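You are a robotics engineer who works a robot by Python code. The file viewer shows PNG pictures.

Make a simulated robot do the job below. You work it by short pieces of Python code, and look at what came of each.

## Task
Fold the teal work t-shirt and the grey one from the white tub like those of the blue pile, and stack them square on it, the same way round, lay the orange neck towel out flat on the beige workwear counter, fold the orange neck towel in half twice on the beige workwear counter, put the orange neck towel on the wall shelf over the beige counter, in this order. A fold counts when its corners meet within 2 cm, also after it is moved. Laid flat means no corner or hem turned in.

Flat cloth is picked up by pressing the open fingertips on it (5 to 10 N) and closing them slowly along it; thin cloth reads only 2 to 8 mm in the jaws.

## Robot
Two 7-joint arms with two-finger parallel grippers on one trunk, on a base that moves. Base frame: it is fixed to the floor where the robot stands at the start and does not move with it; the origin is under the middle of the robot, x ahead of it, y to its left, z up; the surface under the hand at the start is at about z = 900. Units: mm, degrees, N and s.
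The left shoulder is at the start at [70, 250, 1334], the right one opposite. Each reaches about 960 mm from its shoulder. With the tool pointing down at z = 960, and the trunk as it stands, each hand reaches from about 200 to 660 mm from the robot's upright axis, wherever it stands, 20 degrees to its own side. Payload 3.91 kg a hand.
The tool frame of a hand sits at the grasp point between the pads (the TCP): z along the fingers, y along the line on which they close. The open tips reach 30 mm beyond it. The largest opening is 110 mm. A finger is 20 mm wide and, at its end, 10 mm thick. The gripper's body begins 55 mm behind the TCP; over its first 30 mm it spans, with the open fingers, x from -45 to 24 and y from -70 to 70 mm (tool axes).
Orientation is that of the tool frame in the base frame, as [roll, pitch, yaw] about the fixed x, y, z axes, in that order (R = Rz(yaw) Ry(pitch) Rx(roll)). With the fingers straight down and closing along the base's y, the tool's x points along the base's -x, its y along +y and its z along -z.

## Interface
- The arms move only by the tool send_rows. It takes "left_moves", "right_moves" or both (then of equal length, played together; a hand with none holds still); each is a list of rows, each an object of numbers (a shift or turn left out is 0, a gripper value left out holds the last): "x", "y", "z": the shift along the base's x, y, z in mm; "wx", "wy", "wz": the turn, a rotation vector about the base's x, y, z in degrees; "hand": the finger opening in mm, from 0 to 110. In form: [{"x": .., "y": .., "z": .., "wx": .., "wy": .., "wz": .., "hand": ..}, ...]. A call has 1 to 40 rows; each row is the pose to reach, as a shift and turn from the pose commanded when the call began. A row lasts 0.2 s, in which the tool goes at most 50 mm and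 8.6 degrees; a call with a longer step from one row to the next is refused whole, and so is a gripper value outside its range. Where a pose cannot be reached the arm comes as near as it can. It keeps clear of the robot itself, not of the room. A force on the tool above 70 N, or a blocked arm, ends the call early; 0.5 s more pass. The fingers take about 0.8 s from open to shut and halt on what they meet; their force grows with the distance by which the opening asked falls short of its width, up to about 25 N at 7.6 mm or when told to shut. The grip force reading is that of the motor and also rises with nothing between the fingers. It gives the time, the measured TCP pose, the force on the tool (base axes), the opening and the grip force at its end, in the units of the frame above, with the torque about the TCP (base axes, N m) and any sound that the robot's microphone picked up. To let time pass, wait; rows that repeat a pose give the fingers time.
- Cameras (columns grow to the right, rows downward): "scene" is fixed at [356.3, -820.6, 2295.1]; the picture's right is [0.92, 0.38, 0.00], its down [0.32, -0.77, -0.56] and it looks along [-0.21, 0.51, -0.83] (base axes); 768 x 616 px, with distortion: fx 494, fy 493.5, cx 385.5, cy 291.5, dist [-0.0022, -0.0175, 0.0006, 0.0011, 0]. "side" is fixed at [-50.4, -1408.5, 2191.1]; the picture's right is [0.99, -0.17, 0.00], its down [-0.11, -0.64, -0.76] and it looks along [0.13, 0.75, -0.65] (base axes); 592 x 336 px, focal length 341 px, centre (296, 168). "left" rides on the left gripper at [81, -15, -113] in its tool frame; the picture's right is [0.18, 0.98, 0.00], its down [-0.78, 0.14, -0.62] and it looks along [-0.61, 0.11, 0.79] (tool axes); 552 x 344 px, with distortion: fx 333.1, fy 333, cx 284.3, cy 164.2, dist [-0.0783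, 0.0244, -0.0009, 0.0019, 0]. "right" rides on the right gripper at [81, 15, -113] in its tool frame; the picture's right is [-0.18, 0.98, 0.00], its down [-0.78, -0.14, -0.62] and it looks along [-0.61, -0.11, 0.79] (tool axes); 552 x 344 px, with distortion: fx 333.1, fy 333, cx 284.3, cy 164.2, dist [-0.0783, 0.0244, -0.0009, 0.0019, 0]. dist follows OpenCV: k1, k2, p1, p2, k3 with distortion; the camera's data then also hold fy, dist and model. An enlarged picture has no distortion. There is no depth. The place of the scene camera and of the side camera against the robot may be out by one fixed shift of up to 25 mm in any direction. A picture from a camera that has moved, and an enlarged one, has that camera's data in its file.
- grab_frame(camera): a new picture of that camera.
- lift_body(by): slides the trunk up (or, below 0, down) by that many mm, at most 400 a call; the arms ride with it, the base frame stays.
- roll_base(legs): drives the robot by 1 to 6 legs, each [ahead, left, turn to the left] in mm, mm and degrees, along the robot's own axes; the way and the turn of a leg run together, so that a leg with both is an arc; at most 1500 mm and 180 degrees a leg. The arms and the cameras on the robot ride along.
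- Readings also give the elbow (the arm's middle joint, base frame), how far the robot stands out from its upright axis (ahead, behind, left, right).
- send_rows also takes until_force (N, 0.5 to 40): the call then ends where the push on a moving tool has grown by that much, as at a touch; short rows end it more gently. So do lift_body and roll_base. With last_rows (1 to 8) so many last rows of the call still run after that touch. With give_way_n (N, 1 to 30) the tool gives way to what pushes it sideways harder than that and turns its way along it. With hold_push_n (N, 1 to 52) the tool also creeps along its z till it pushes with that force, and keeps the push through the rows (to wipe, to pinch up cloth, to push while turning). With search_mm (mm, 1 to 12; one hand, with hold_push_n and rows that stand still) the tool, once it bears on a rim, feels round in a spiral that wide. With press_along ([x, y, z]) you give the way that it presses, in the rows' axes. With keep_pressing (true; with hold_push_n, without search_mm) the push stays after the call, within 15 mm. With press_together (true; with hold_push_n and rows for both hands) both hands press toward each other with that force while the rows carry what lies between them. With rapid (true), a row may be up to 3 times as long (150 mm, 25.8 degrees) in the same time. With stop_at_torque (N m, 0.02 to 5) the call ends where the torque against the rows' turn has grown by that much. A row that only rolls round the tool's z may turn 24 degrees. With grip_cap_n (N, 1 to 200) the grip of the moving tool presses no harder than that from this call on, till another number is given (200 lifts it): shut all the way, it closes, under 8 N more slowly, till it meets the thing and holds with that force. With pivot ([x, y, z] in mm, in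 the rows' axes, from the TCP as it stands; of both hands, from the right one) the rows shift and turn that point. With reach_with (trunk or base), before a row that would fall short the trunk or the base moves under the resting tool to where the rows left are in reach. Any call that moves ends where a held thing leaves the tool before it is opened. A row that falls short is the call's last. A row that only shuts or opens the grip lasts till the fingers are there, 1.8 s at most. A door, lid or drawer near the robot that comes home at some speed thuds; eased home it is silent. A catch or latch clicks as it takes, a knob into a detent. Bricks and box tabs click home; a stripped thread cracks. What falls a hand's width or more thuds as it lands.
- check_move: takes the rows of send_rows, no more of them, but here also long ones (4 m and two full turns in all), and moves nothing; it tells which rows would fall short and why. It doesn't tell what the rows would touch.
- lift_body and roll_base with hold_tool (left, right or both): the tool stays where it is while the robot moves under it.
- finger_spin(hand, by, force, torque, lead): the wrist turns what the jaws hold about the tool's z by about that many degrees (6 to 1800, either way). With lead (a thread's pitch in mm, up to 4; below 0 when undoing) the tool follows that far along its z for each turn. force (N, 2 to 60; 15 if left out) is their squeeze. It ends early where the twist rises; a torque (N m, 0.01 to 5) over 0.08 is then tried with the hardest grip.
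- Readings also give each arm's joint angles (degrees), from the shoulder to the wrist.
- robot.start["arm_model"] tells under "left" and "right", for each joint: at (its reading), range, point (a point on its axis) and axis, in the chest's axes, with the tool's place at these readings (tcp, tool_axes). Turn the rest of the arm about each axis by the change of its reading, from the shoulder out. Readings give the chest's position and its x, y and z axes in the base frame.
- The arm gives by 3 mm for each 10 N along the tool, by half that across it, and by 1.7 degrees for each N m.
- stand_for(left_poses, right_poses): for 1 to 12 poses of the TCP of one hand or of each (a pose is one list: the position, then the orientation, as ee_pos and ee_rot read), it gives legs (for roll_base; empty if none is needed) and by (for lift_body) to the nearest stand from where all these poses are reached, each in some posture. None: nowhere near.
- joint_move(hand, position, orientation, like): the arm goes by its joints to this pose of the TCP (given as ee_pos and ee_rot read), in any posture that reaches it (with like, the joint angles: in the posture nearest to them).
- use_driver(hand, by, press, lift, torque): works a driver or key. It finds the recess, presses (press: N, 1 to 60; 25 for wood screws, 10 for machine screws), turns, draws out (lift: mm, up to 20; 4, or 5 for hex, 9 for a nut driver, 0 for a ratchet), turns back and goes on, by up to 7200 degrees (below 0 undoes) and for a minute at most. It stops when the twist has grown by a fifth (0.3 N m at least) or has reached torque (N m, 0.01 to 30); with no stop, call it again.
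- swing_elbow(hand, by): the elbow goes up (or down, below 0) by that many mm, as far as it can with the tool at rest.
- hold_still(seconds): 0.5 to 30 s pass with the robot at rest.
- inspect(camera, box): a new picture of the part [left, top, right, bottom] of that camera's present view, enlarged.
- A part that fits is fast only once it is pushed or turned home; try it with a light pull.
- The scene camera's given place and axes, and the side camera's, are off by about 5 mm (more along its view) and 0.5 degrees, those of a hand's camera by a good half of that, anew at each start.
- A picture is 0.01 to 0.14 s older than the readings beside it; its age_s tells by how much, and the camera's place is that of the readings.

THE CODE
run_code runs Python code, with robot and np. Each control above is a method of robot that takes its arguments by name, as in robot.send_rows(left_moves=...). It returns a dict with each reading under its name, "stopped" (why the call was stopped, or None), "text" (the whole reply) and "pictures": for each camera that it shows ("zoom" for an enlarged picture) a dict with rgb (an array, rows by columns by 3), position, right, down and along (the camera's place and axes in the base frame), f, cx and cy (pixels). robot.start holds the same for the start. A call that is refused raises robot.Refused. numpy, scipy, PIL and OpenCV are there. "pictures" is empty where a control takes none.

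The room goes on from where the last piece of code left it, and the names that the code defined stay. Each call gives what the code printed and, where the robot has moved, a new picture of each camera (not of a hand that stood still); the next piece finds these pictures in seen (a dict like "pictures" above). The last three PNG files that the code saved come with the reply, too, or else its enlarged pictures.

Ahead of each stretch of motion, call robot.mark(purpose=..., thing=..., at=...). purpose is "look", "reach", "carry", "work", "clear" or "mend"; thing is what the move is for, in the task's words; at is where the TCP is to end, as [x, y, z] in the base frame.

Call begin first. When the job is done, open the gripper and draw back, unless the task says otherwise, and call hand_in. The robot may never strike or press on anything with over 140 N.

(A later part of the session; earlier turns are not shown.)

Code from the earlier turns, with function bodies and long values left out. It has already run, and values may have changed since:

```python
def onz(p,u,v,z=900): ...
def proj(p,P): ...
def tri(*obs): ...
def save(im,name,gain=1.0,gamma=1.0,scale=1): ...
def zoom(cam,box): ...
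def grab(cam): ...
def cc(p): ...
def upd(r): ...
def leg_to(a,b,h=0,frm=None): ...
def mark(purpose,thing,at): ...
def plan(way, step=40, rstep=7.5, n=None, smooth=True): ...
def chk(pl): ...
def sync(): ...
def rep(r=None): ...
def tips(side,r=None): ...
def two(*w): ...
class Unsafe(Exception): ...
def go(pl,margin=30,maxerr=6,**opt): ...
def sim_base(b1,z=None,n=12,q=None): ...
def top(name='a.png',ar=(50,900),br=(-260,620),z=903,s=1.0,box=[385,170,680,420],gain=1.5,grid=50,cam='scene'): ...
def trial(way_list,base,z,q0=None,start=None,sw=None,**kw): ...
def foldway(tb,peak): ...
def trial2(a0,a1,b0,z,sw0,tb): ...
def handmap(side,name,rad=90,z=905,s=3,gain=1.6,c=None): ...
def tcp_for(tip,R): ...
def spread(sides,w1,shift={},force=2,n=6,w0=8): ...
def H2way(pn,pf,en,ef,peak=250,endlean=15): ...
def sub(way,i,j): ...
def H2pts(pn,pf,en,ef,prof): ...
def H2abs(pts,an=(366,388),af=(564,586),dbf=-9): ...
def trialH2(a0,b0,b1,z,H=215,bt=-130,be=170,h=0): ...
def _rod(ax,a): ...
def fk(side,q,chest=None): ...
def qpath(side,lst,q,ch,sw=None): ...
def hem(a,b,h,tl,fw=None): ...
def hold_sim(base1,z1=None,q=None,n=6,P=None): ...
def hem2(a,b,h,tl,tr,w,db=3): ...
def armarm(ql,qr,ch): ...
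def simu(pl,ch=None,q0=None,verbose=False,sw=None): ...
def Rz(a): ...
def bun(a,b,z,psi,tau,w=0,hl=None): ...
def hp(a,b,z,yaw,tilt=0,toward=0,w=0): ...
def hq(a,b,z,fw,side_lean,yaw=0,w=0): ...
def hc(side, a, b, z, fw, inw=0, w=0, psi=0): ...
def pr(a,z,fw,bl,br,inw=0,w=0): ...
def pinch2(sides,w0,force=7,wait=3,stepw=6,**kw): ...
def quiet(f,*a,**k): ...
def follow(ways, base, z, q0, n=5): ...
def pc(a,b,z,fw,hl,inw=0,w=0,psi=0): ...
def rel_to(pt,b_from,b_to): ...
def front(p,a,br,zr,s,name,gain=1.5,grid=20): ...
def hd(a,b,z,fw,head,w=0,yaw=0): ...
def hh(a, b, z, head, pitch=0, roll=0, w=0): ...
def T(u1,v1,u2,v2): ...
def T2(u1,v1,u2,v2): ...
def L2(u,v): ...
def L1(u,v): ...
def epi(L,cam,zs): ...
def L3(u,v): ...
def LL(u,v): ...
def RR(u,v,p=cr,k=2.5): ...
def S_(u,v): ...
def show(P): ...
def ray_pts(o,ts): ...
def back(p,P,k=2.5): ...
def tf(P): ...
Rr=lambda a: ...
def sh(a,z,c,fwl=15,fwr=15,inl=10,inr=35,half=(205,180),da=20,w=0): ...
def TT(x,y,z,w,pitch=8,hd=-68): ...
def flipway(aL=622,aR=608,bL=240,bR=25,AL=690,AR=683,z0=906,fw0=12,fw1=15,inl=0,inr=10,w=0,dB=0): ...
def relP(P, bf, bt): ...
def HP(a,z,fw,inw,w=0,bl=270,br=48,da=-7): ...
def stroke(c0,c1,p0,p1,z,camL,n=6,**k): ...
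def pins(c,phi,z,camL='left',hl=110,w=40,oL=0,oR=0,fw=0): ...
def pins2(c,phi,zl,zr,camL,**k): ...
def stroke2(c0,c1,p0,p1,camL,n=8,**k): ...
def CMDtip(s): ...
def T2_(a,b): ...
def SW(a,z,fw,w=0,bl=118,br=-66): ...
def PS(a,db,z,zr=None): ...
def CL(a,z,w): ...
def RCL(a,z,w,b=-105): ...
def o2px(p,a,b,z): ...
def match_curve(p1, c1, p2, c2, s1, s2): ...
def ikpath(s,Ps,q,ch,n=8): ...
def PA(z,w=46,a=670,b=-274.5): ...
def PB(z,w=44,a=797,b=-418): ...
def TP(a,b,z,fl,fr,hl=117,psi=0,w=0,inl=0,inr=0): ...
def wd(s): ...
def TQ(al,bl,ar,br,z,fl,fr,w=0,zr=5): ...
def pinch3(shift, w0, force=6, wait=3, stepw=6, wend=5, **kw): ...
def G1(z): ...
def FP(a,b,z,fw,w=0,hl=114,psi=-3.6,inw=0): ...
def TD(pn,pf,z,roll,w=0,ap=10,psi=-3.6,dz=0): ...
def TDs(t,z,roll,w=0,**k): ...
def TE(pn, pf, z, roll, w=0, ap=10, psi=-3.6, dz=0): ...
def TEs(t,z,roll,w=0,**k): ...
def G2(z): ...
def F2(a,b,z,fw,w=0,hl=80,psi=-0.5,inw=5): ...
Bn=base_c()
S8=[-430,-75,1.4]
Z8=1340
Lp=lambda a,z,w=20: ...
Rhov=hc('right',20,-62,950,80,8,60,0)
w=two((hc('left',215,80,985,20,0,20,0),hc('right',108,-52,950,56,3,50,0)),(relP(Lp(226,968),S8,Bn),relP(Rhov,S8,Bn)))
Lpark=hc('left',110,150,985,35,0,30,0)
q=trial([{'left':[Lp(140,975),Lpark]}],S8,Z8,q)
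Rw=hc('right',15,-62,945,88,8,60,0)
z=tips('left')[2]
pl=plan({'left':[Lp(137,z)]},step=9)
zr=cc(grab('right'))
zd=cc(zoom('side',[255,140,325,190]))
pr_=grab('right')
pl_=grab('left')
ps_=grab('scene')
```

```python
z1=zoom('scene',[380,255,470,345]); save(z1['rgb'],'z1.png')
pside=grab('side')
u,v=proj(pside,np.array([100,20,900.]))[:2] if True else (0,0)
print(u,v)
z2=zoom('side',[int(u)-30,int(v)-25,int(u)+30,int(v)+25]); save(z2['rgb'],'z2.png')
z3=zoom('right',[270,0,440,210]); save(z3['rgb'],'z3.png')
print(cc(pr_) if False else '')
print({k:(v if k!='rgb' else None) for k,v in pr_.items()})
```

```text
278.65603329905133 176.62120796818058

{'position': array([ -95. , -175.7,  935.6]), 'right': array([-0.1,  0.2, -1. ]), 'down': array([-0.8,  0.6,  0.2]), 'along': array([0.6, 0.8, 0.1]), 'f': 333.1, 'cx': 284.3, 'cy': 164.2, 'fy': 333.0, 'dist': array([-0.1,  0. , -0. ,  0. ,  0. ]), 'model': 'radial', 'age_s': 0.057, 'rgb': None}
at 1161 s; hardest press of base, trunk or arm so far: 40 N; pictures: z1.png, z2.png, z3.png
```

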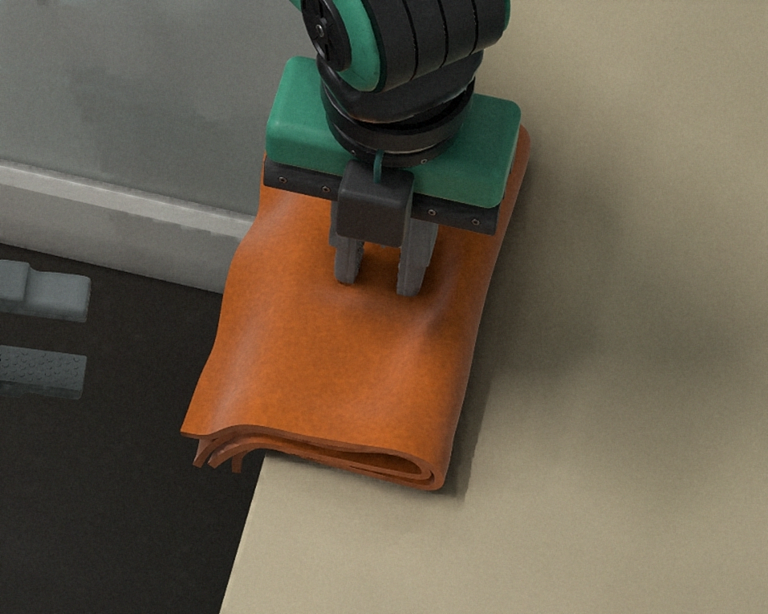

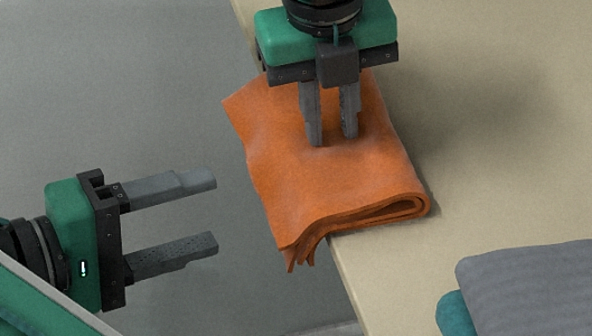

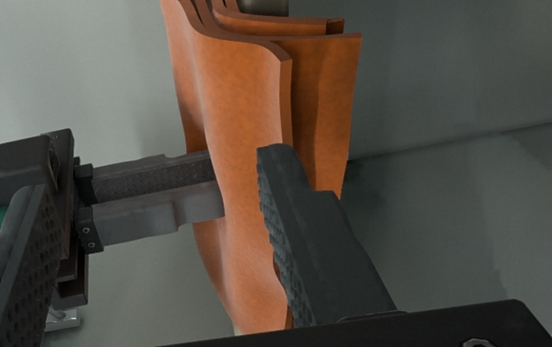

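```python
print('top', tri((z1,182,432),(z2,279,248),(z3,285,56)))
print('inner', tri((z1,196,465),(z2,290,271),(z3,361,36)))
print('second', tri((z1,212,466),(z2,301,263),(z3,343,20)))
print('bottom', tri((z1,237,471),(z2,312,265)))
print(tips('right'),tips('left'))
print(hc('right',15,-62,945,88,8,60,0))
print(hc('right',96,18,906,90,5,0,0))
```

```text
top (array([ 70.4, -64.6, 897.1]), [3.246905283429445, 1.5825839738614105, 1.7257455126345538])
inner (array([ 78. , -62.7, 868.3]), [2.8572725670930157, 2.3302811994927226, 0.6247820218842818])
second (array([ 87.1, -63.1, 873.5]), [3.2435686864453115, 1.623802203125025, 2.4470234127216486])
bottom (array([ 97. , -54. , 862.9]), [2.245403290852388, 2.2454032908523542])
[ 13.4 -61.5 945.6] [136.3  32.2 915.4]
(array([-14.7, -66.2, 946. ]), array([[ 0.1, -0. ,  1. ],
       [-1. ,  0. ,  0.1],
       [-0. , -1. , -0. ]]), 60)
(array([ 66.1,  15.4, 906. ]), array([[ 0.1, -0. ,  1. ],
       [-1. ,  0. ,  0.1],
       [-0. , -1. , -0. ]]), 0)
at 1161 s; hardest press of base, trunk or arm so far: 40 N; pictures: none, as the robot has not moved
```

```python
wayA={'right':[hc('right',35,-60,885,88,7,80,0),hc('right',70,-58,876,88,6,80,0),hc('right',75,-58,860,88,6,80,0),hc('right',77,-58,834,88,6,80,0)]}
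plA=plan(wayA,step=25)
print(len(plA['right']) if isinstance(plA,dict) else type(plA))
out=simu(plA,verbose=True)
print(out if not isinstance(out,tuple) else out[:2])
```

```text
6
0 [-12. -65. 917.] [  43.   18. -117.  105.  -52. -101.   19.] [ -90. -421. 1052.] 68 105 steel 0
1 [ -3. -64. 895.] [  42.   17. -117.  101.  -52. -100.   21.] [ -93. -415. 1047.] 69 100 steel 0
2 [ 11. -63. 884.] [  42.   16. -116.   98.  -51.  -98.   23.] [ -93. -411. 1046.] 70 99 steel 0
3 [ 37. -61. 879.] [  43.   16. -115.   95.  -49.  -96.   24.] [ -87. -407. 1050.] 73 103 steel 0
4 [ 45. -61. 859.] [  42.   15. -115.   91.  -49.  -94.   27.] [ -91. -401. 1045.] 74 94 counter 0
5 [ 47. -61. 835.] [  41.   14. -115.   86.  -50.  -93.   30.] [ -97. -393. 1037.] 74 91 steel 0
 sim right 6 rows; clear (91, 'steel', 7, 5) err 0 q [41, 14, -115, 86, -50, -93, 30] elb [ -97. -393. 1037.] sw 74
{'right': array([  40.9,   13.7, -115.1,   85.9,  -49.7,  -92.7,   29.8]), 'clear': 91, 'err': 0.0029090378923984075}
at 1161 s; hardest press of base, trunk or arm so far: 40 N; pictures: none, as the robot has not moved
```

```python
mark('reach','orange neck towel',[44,-61,868])
wayA={'right':[hc('right',35,-60,885,88,7,80,0),hc('right',68,-58,877,88,6,80,0),hc('right',74,-58,868,88,6,80,0)]}
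r=go(plan(wayA,step=28))
rep()
p1=grab('right'); save(p1['rgb'],'r.png',scale=2)
z2=zoom('side',[248,151,308,201]); save(z2['rgb'],'z2.png',scale=1.5)
z1=zoom('scene',[380,275,450,345]); save(z1['rgb'],'z1.png')
```

```text
sim right 4 rows; clear (95, 'counter', 18, 3) err 0 q [43, 15, -114, 93, -49, -95, 26] elb [ -88. -404. 1048.] sw 73
t 1162.1 stopped: None | base [-426.4  -74.     1.5] chest z 1339.1
  left tcp [135.8  32.2 945.1] z [0.01, 0.0, -1.0] y [1.0, 0.0, 0.01] F [0.2 0.3 3.9] w 20.0 g 0.1 elb [-122.  283. 1037.] q [37, 16, -46, 94, 38, -108, -43] sw 39 clr 81 counter
  right tcp [ 44.3 -60.8 869.5] z [0.99, 0.1, -0.04] y [-0.04, -0.0, -1.0] F [-1.1 -0.2  1.2] w 79.9 g 0.1 elb [-101. -411. 1040.] q [41, 16, -111, 93, -51, -93, 24] sw 70 clr 93 steel
  extra {'hardest press of base, trunk or arm so far': '40 N', 'stops so far': 1}
t 1162.1 stopped: None | base [-426.4  -74.     1.5] chest z 1339.1
  left tcp [135.8  32.2 945.1] z [0.01, 0.0, -1.0] y [1.0, 0.0, 0.01] F [0.2 0.3 3.9] w 20.0 g 0.1 elb [-122.  283. 1037.] q [37, 16, -46, 94, 38, -108, -43] sw 39 clr 81 counter
  right tcp [ 44.3 -60.8 869.5] z [0.99, 0.1, -0.04] y [-0.04, -0.0, -1.0] F [-1.1 -0.2  1.2] w 79.9 g 0.1 elb [-101. -411. 1040.] q [41, 16, -111, 93, -51, -93, 24] sw 70 clr 93 steel
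  extra {'hardest press of base, trunk or arm so far': '40 N', 'stops so far': 1}
at 1162 s; hardest press of base, trunk or arm so far: 40 N; pictures: scene, right, side, r.png, z2.png, z1.png
```

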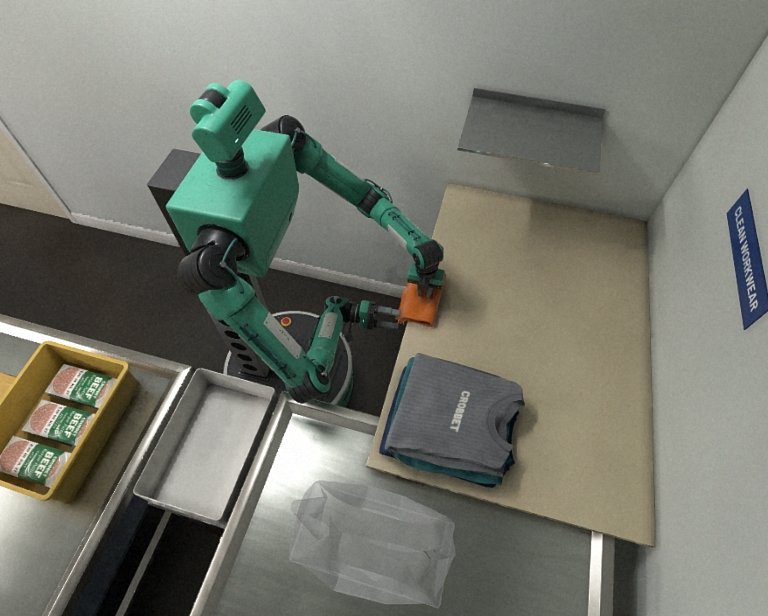

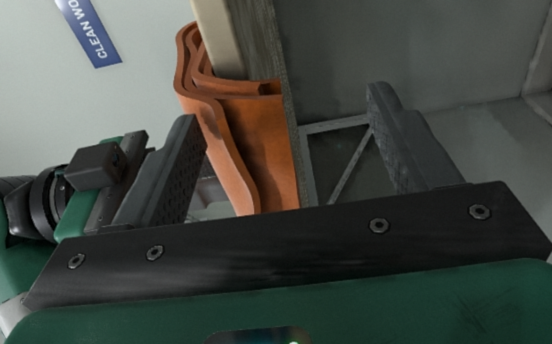

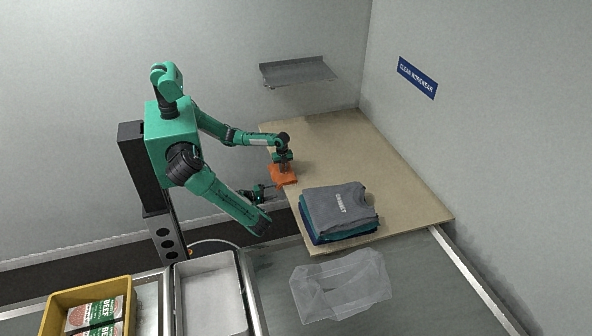

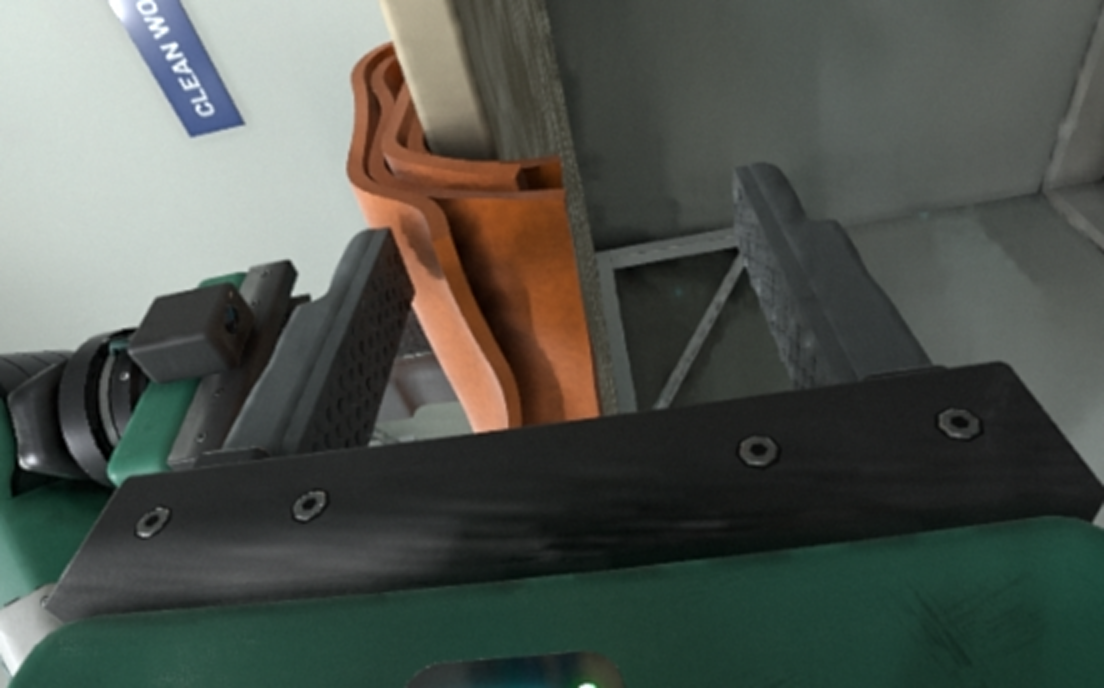

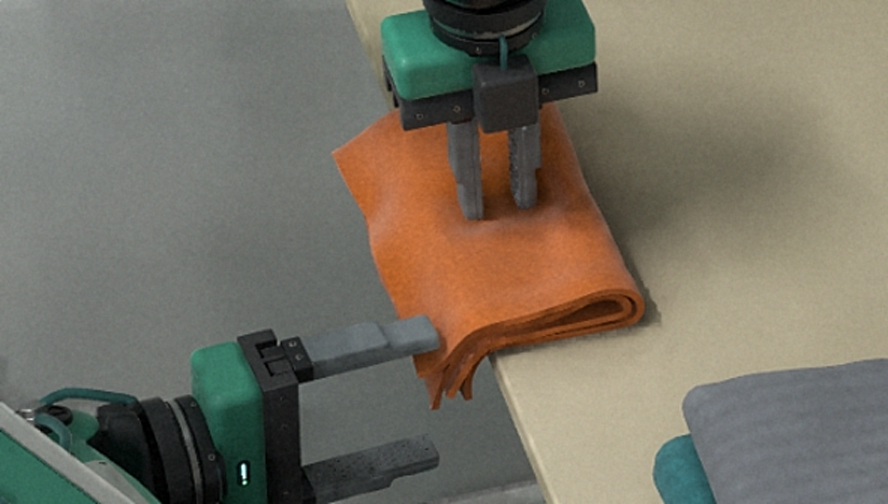

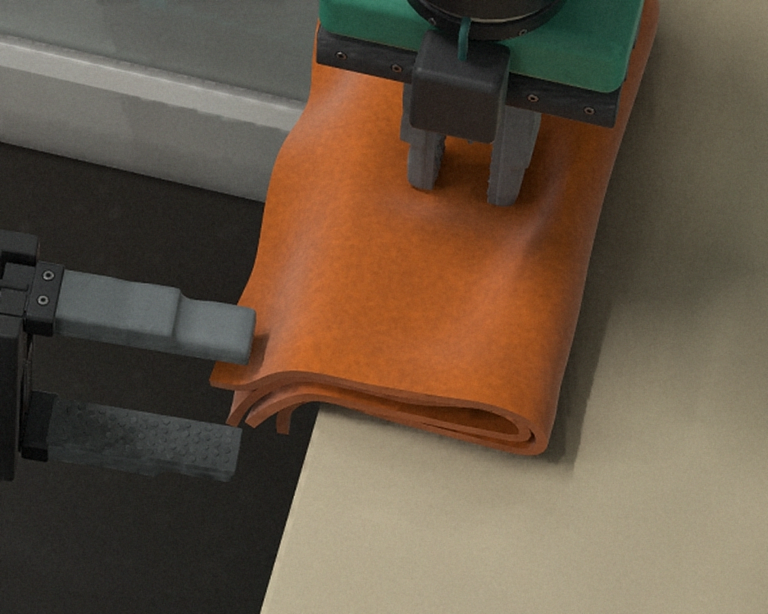

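```python
mark('work','orange neck towel',[46,-70,838])
rows=[hc('right',71,-67,864,88,6,80,0),hc('right',71,-68,854,88,6,80,0),hc('right',73,-68,844,88,6,80,0),hc('right',76,-68,836,88,6,80,0)]
r=go({'right':rows})
p1=grab('right'); save(p1['rgb'],'r.png',scale=2)
z2=zoom('side',[248,151,308,201]); save(z2['rgb'],'z2.png',scale=1.5)
z1=zoom('scene',[380,275,450,345]); save(z1['rgb'],'z1.png')
```

```text
sim right 4 rows; clear (84, 'steel', 8, 3) err 0 q [39, 16, -112, 87, -52, -91, 28] elb [-108. -408. 1032.] sw 71
t 1163.2 stopped: None | base [-426.4  -74.     1.5] chest z 1339.2
  left tcp [135.8  32.2 945.2] z [0.01, 0.0, -1.0] y [1.0, 0.0, 0.01] F [0.3 0.2 3.7] w 20.0 g 0.0 elb [-122.  283. 1037.] q [37, 16, -46, 94, 38, -108, -43] sw 39 clr 81 counter
  right tcp [ 45.6 -71.4 836.8] z [0.99, 0.1, -0.03] y [-0.03, 0.0, -1.0] F [-0.8 -0.1  1.2] w 79.9 g 0.1 elb [-112. -409. 1030.] q [38, 16, -112, 88, -54, -91, 28] sw 70 clr 82 steel
  extra {'hardest press of base, trunk or arm so far': '40 N', 'stops so far': 1}
at 1163 s; hardest press of base, trunk or arm so far: 40 N; pictures: scene, right, side, r.png, z2.png, z1.png
```

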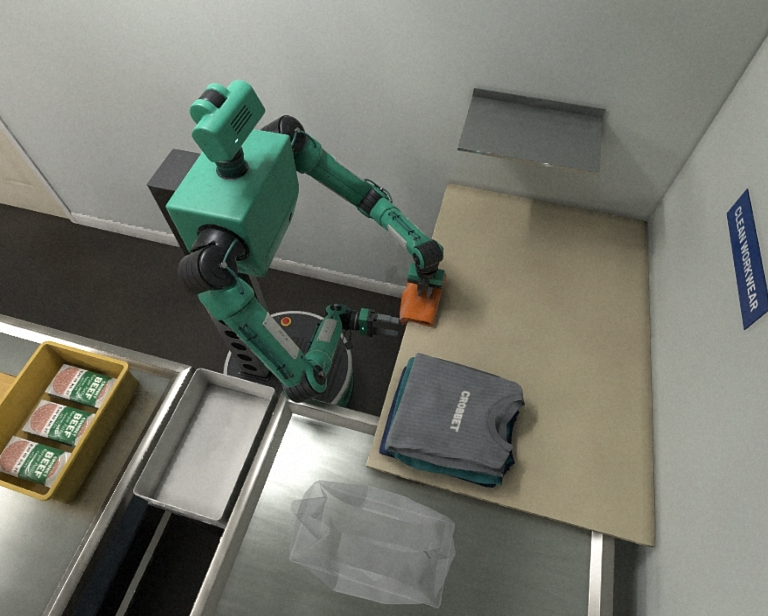

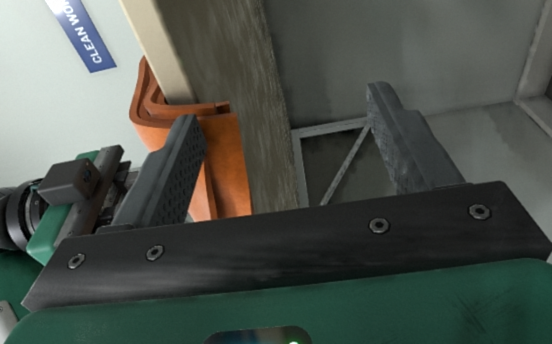

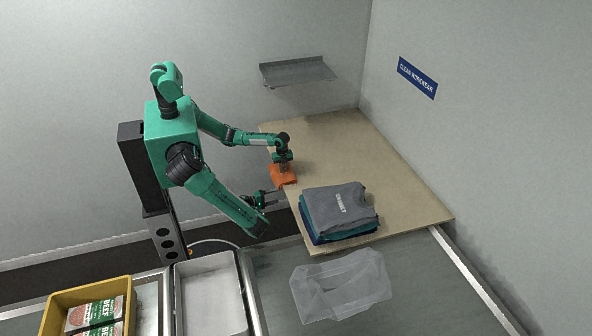

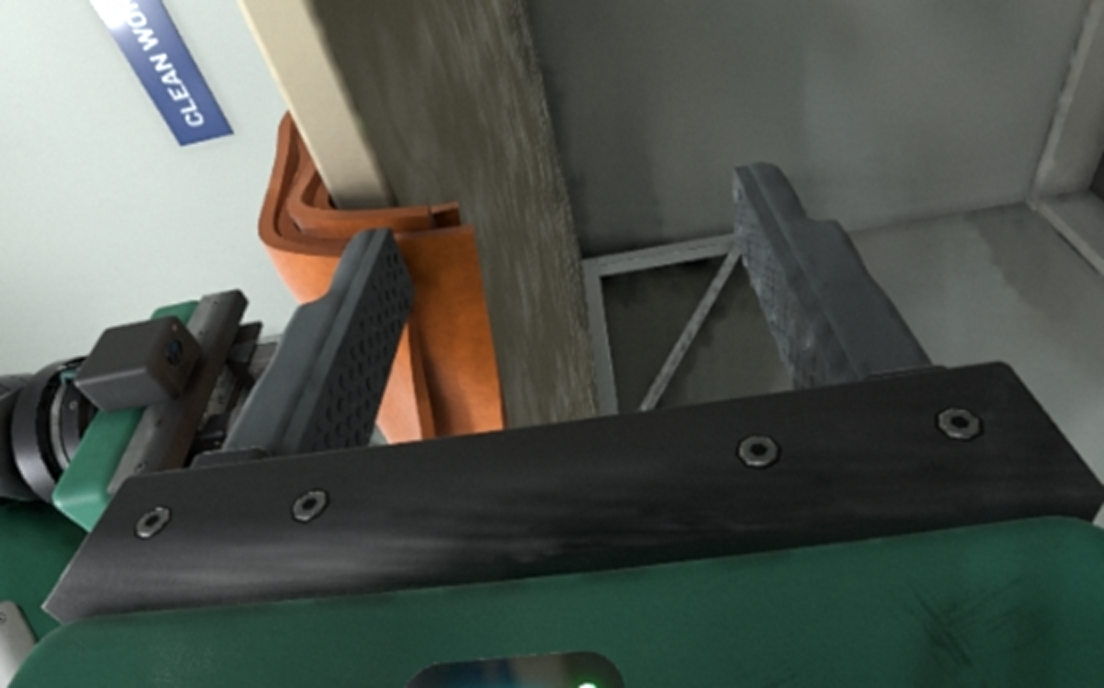

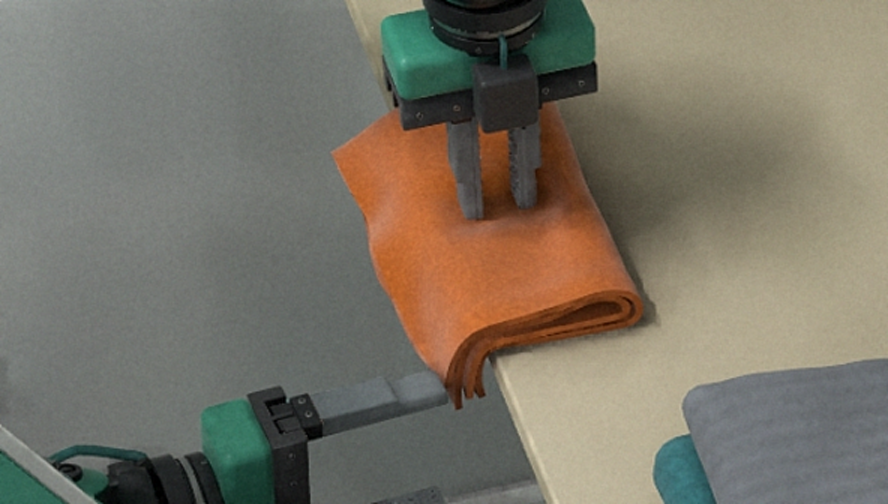

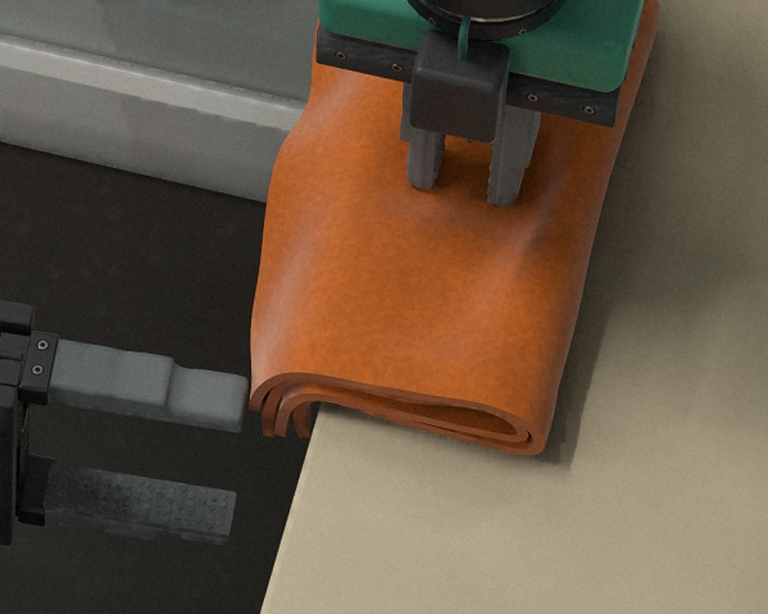

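```python
mark('reach','orange neck towel',[45,15,890])
way={'right':[hc('right',55,-64,840,88,6,84,0),hc('right',44,-35,868,89,6,92,0),hc('right',52,6,888,90,5,96,0),hc('right',75,18,890,90,5,96,0)]}
r=go(plan(way,step=25))
p1=grab('right'); save(p1['rgb'],'r.png',scale=2)
z2=zoom('side',[248,151,308,201]); save(z2['rgb'],'z2.png',scale=1.5)
z1=zoom('scene',[380,275,450,345]); save(z1['rgb'],'z1.png')
```

```text
sim right 6 rows; clear (78, 'steel', 7, 1) err 0 q [40, 7, -108, 86, -51, -94, 19] elb [-100. -343. 1027.] sw 63
t 1165.0 stopped: None | base [-426.4  -74.     1.5] chest z 1339.5
  left tcp [135.6  32.3 945.3] z [0.01, 0.0, -1.0] y [1.0, 0.0, 0.01] F [0.8 0.2 3.6] w 20.0 g 0.0 elb [-122.  283. 1038.] q [37, 16, -46, 94, 38, -108, -43] sw 39 clr 82 counter
  right tcp [ 45.1  15.8 890. ] z [1.0, 0.08, -0.0] y [-0.0, 0.0, -1.0] F [-1.2 -0.1  1. ] w 95.8 g 0.1 elb [-100. -342. 1028.] q [40, 6, -108, 87, -51, -95, 19] sw 63 clr 94 steel
  extra {'hardest press of base, trunk or arm so far': '40 N', 'stops so far': 1}
at 1165 s; hardest press of base, trunk or arm so far: 40 N; pictures: scene, right, side, r.png, z2.png, z1.png
```

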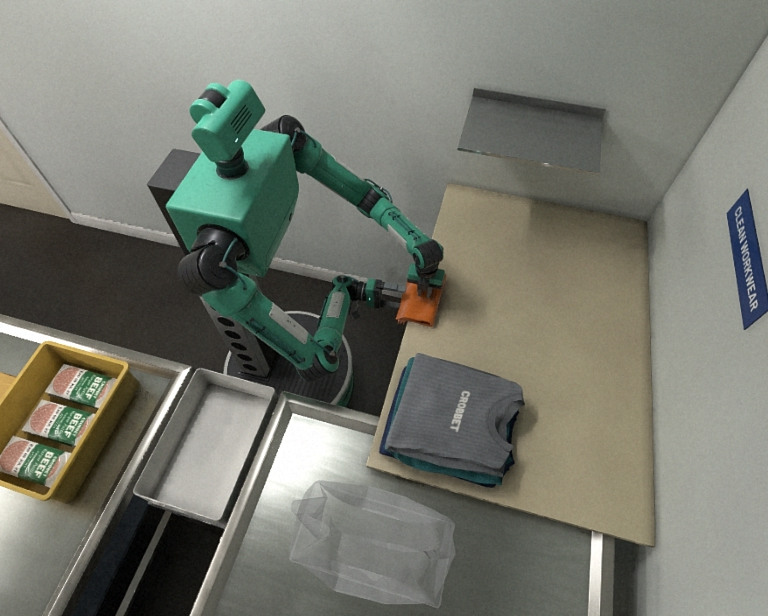

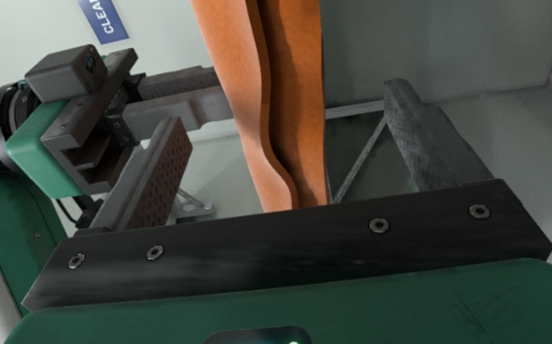

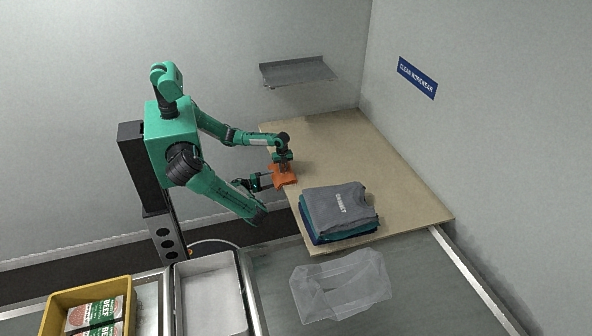

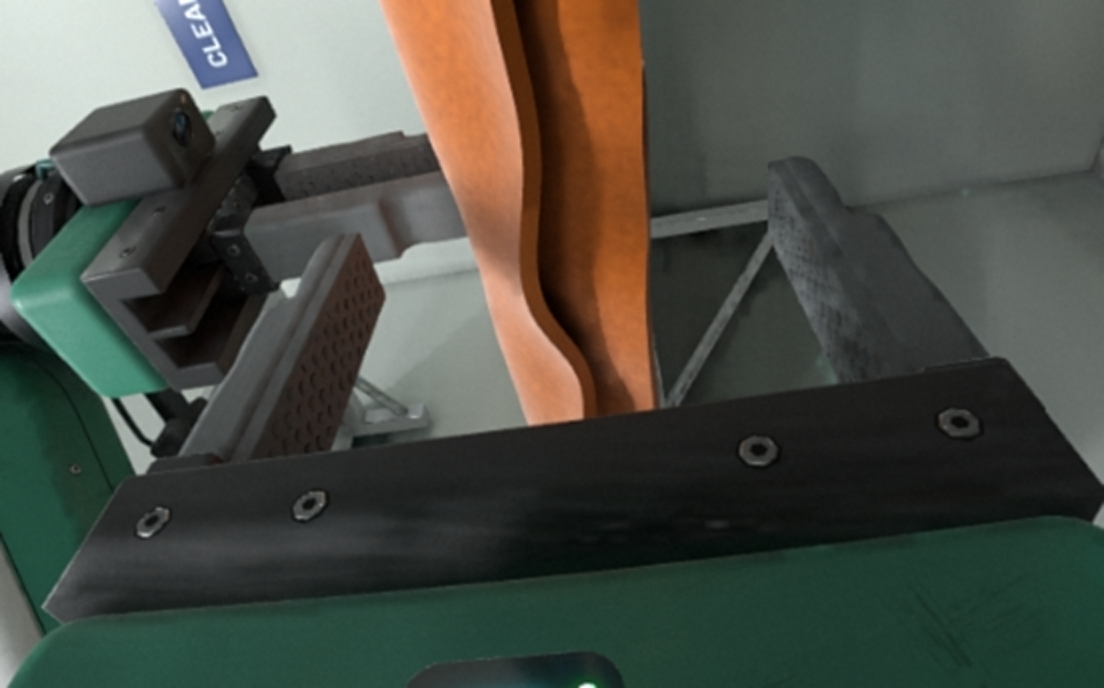

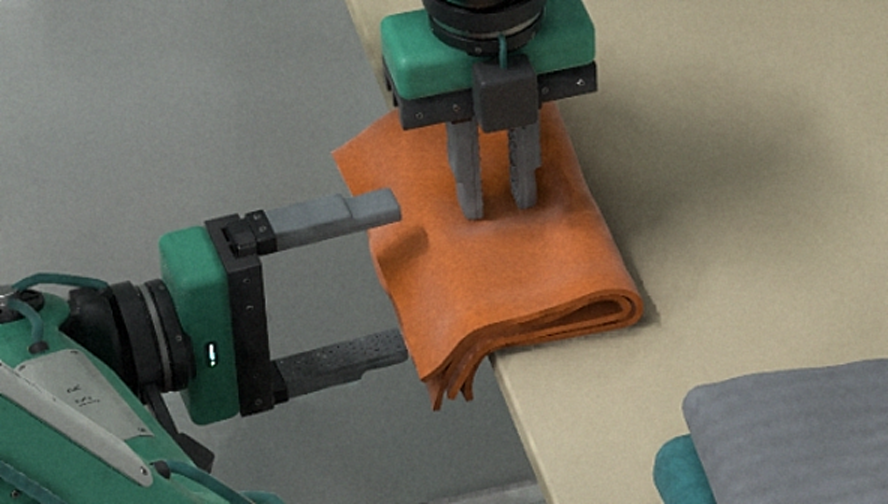

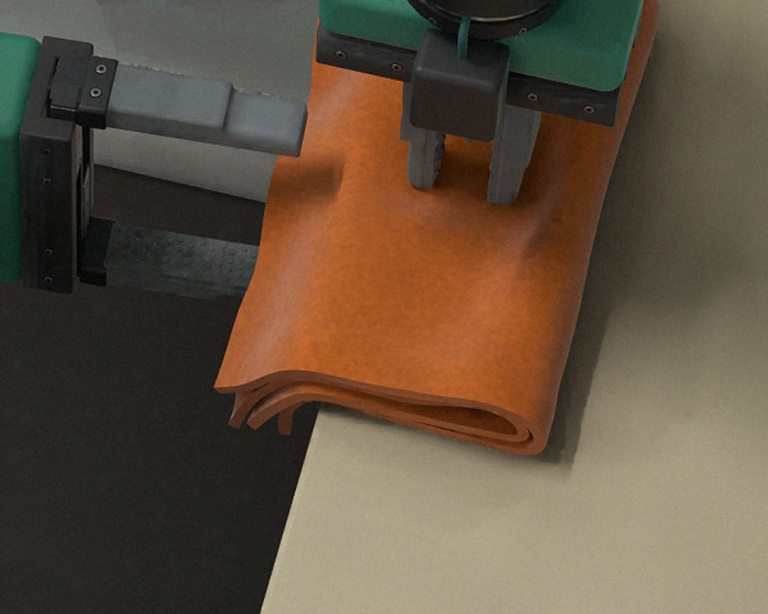

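```python
def ray_b(p,u,v,b):
    A=onz(p,u,v,800.); B=onz(p,u,v,1000.)
    A=np.array(A,float);B=np.array(B,float)
    t=(b-A[1])/(B[1]-A[1]); return A+t*(B-A)
print('now inner hem')
for (u,v) in [(640,0),(645,100),(647,200),(650,300),(655,410)]:
    print([np.round(ray_b(p1,u/2,v/2,b)[[0,2]],0).tolist() for b in (-10,18)])
print('first inner hem')
for (u,v) in [(815,42),(805,140),(797,235)]:
    print([np.round(ray_b(pr_,u/2,v/2,b)[[0,2]],0).tolist() for b in (-62,-40,-10,18)])
print('now top hem')
for (u,v) in [(505,0),(525,120),(532,220),(540,300),(585,380)]:
    print([np.round(ray_b(p1,u/2,v/2,b)[[0,2]],0).tolist() for b in (-10,18)])
print('tips', tri((z1,303,153),(z2,400/1.5,218/1.5),(p1,360/2,235/2)))
z3=zoom('right',[230,0,460,215]); save(z3['rgb'],'z3.png',gain=1.3,scale=1.6)
```

```text
now inner hem
[[110.0, 865.0], [173.0, 860.0]]
[[66.0, 869.0], [112.0, 866.0]]
[[36.0, 872.0], [70.0, 870.0]]
[[14.0, 874.0], [39.0, 873.0]]
[[-4.0, 875.0], [14.0, 875.0]]
first inner hem
[[80.0, 868.0], [114.0, 854.0], [160.0, 837.0], [203.0, 820.0]]
[[38.0, 883.0], [64.0, 873.0], [99.0, 859.0], [132.0, 846.0]]
[[7.0, 894.0], [26.0, 886.0], [53.0, 876.0], [78.0, 865.0]]
now top hem
[[125.0, 898.0], [194.0, 907.0]]
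[[67.0, 892.0], [112.0, 899.0]]
[[36.0, 891.0], [70.0, 897.0]]
[[17.0, 890.0], [44.0, 896.0]]
[[2.0, 884.0], [22.0, 887.0]]
tips (array([ 72.6,  17.5, 939.6]), [2.851896714453522, 2.2917326778885725, 1.1270521441016288])
at 1165 s; hardest press of base, trunk or arm so far: 40 N; pictures: z3.png
```

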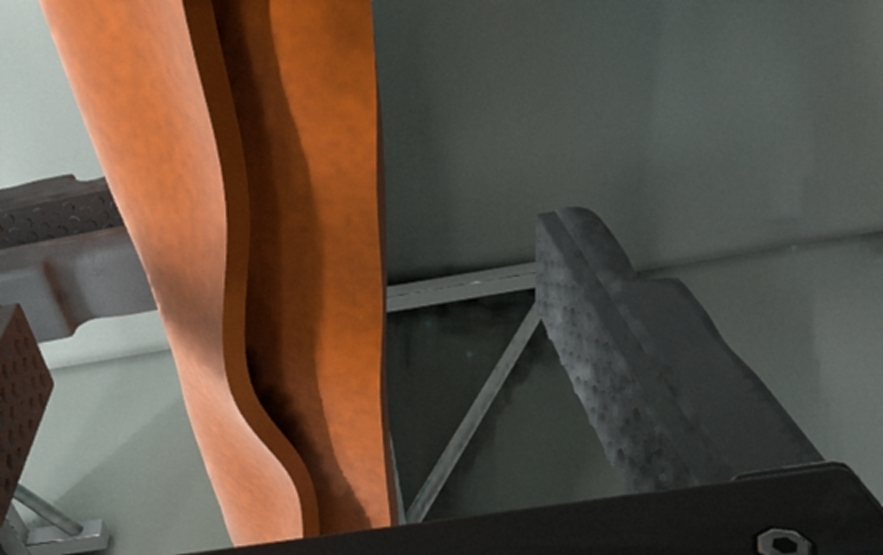

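```python
mark('reach','orange neck towel',[52,15,926])
rows=[hc('right',a,18,z,90,5,w,0) for a,z,w in [(90,890,80),(104,893,80),(104,902,80),(97,910,80),(88,917,80),(82,925,80)]]
r=go({'right':rows})
p1=grab('right'); save(p1['rgb'],'r.png',scale=2,gain=1.2)
z2=zoom('side',[248,151,308,201]); save(z2['rgb'],'z2.png',scale=1.5)
z1=zoom('scene',[380,275,450,345]); save(z1['rgb'],'z1.png')
```

```text
sim right 6 rows; clear (67, 'counter', 17, 2) err 0 q [42, 8, -107, 92, -49, -95, 16] elb [ -86. -350. 1040.] sw 64
 arm-arm (50, 18, 18, 2)
t 1166.6 stopped: None | base [-426.4  -74.     1.5] chest z 1339.5
  left tcp [135.8  32.4 945.2] z [0.01, 0.0, -1.0] y [1.0, 0.0, 0.01] F [ 0.7 -0.1  3.8] w 20.0 g 0.1 elb [-122.  283. 1038.] q [37, 16, -46, 94, 38, -108, -43] sw 39 clr 82 counter
  right tcp [ 52.7  15.  925.2] z [1.0, 0.09, -0.0] y [-0.0, -0.01, -1.0] F [-1.1  0.2  1.1] w 79.9 g 0.1 elb [ -86. -352. 1040.] q [42, 8, -107, 92, -49, -95, 15] sw 64 clr 91 counter
  extra {'hardest press of base, trunk or arm so far': '40 N', 'stops so far': 1}
at 1167 s; hardest press of base, trunk or arm so far: 40 N; pictures: scene, right, side, r.png, z2.png, z1.png
```

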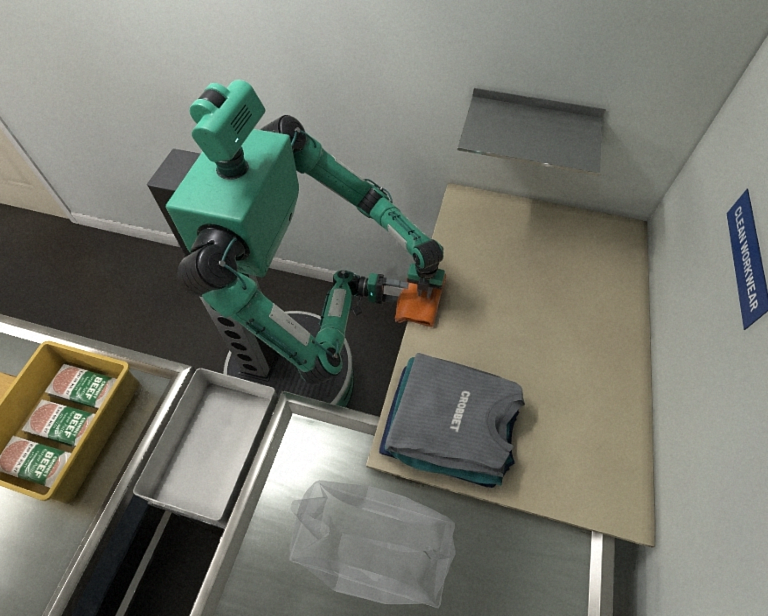

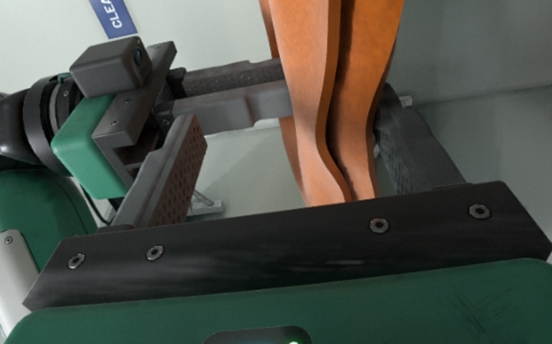

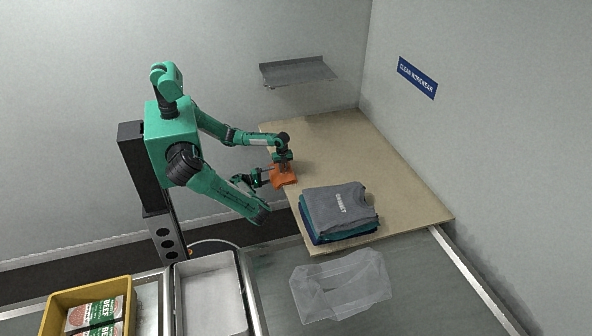

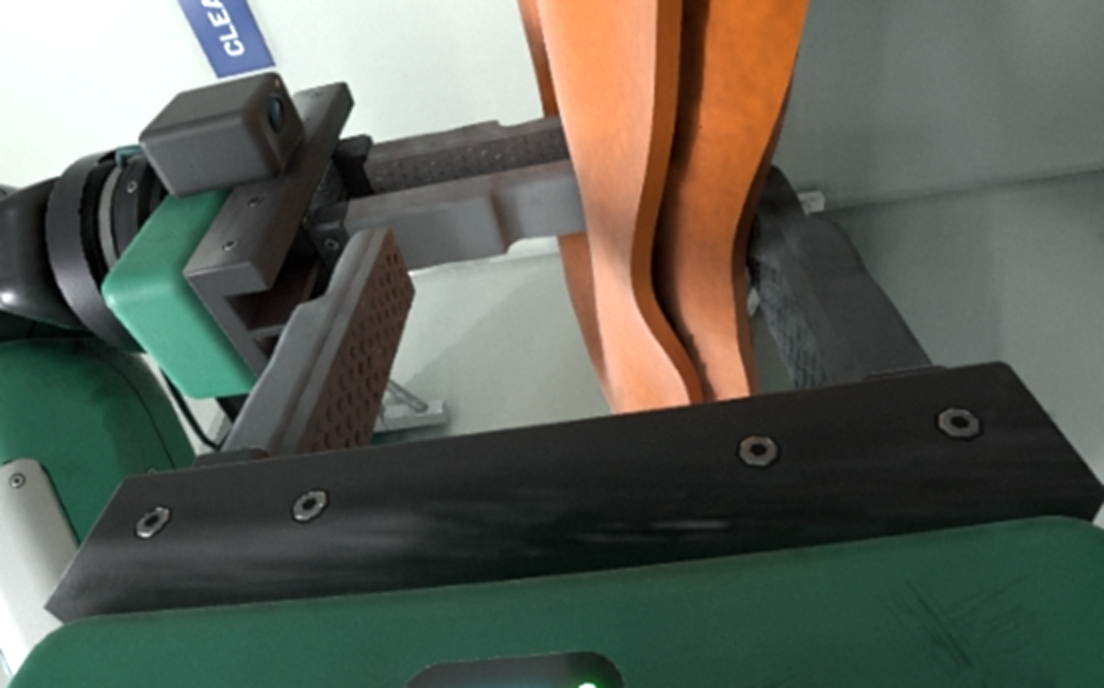

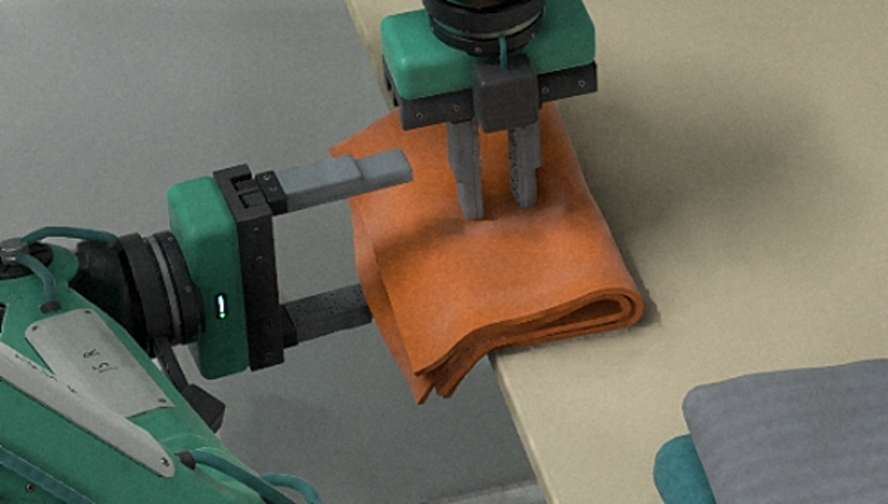

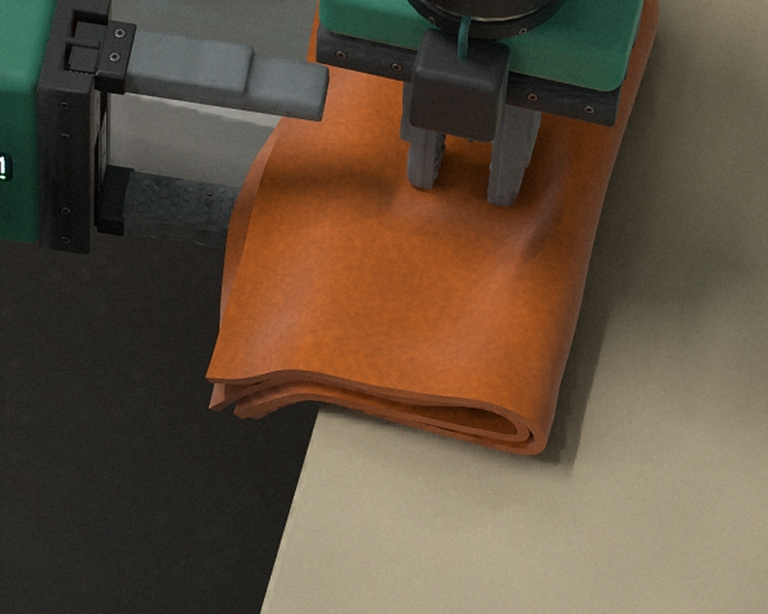

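```python
mark('reach','orange neck towel',[67,15,914])
rows=[hc('right',a,18,z,90,5,w,0) for a,z,w in [(83,931,76),(88,934,68),(94,929,56),(97,922,42),(97,915,28)]]
r=go({'right':rows})
p1=grab('right'); save(p1['rgb'],'r.png',scale=2,gain=1.2)
z2=zoom('side',[248,151,308,201]); save(z2['rgb'],'z2.png',scale=1.5)
z1=zoom('scene',[380,275,450,345]); save(z1['rgb'],'z1.png')
```

```text
sim right 5 rows; clear (74, 'counter', 17, 4) err 0 q [42, 7, -107, 89, -49, -93, 17] elb [ -85. -348. 1041.] sw 65
 arm-arm (44, 18, 18, 2)
t 1168.0 stopped: None | base [-426.4  -74.     1.5] chest z 1339.1
  left tcp [135.7  32.4 945.2] z [0.01, 0.0, -1.0] y [1.0, 0.0, 0.01] F [ 0.7 -0.2  3.8] w 20.0 g 0.1 elb [-122.  283. 1037.] q [37, 16, -46, 94, 38, -108, -43] sw 39 clr 81 counter
  right tcp [ 66.7  15.4 915. ] z [1.0, 0.09, 0.0] y [0.0, 0.0, -1.0] F [-0.7 -0.1  0.6] w 28.1 g 0.3 elb [ -86. -348. 1040.] q [42, 7, -107, 89, -49, -94, 17] sw 65 clr 77 counter
  extra {'hardest press of base, trunk or arm so far': '40 N', 'stops so far': 1}
at 1168 s; hardest press of base, trunk or arm so far: 40 N; pictures: scene, right, side, r.png, z2.png, z1.png
```

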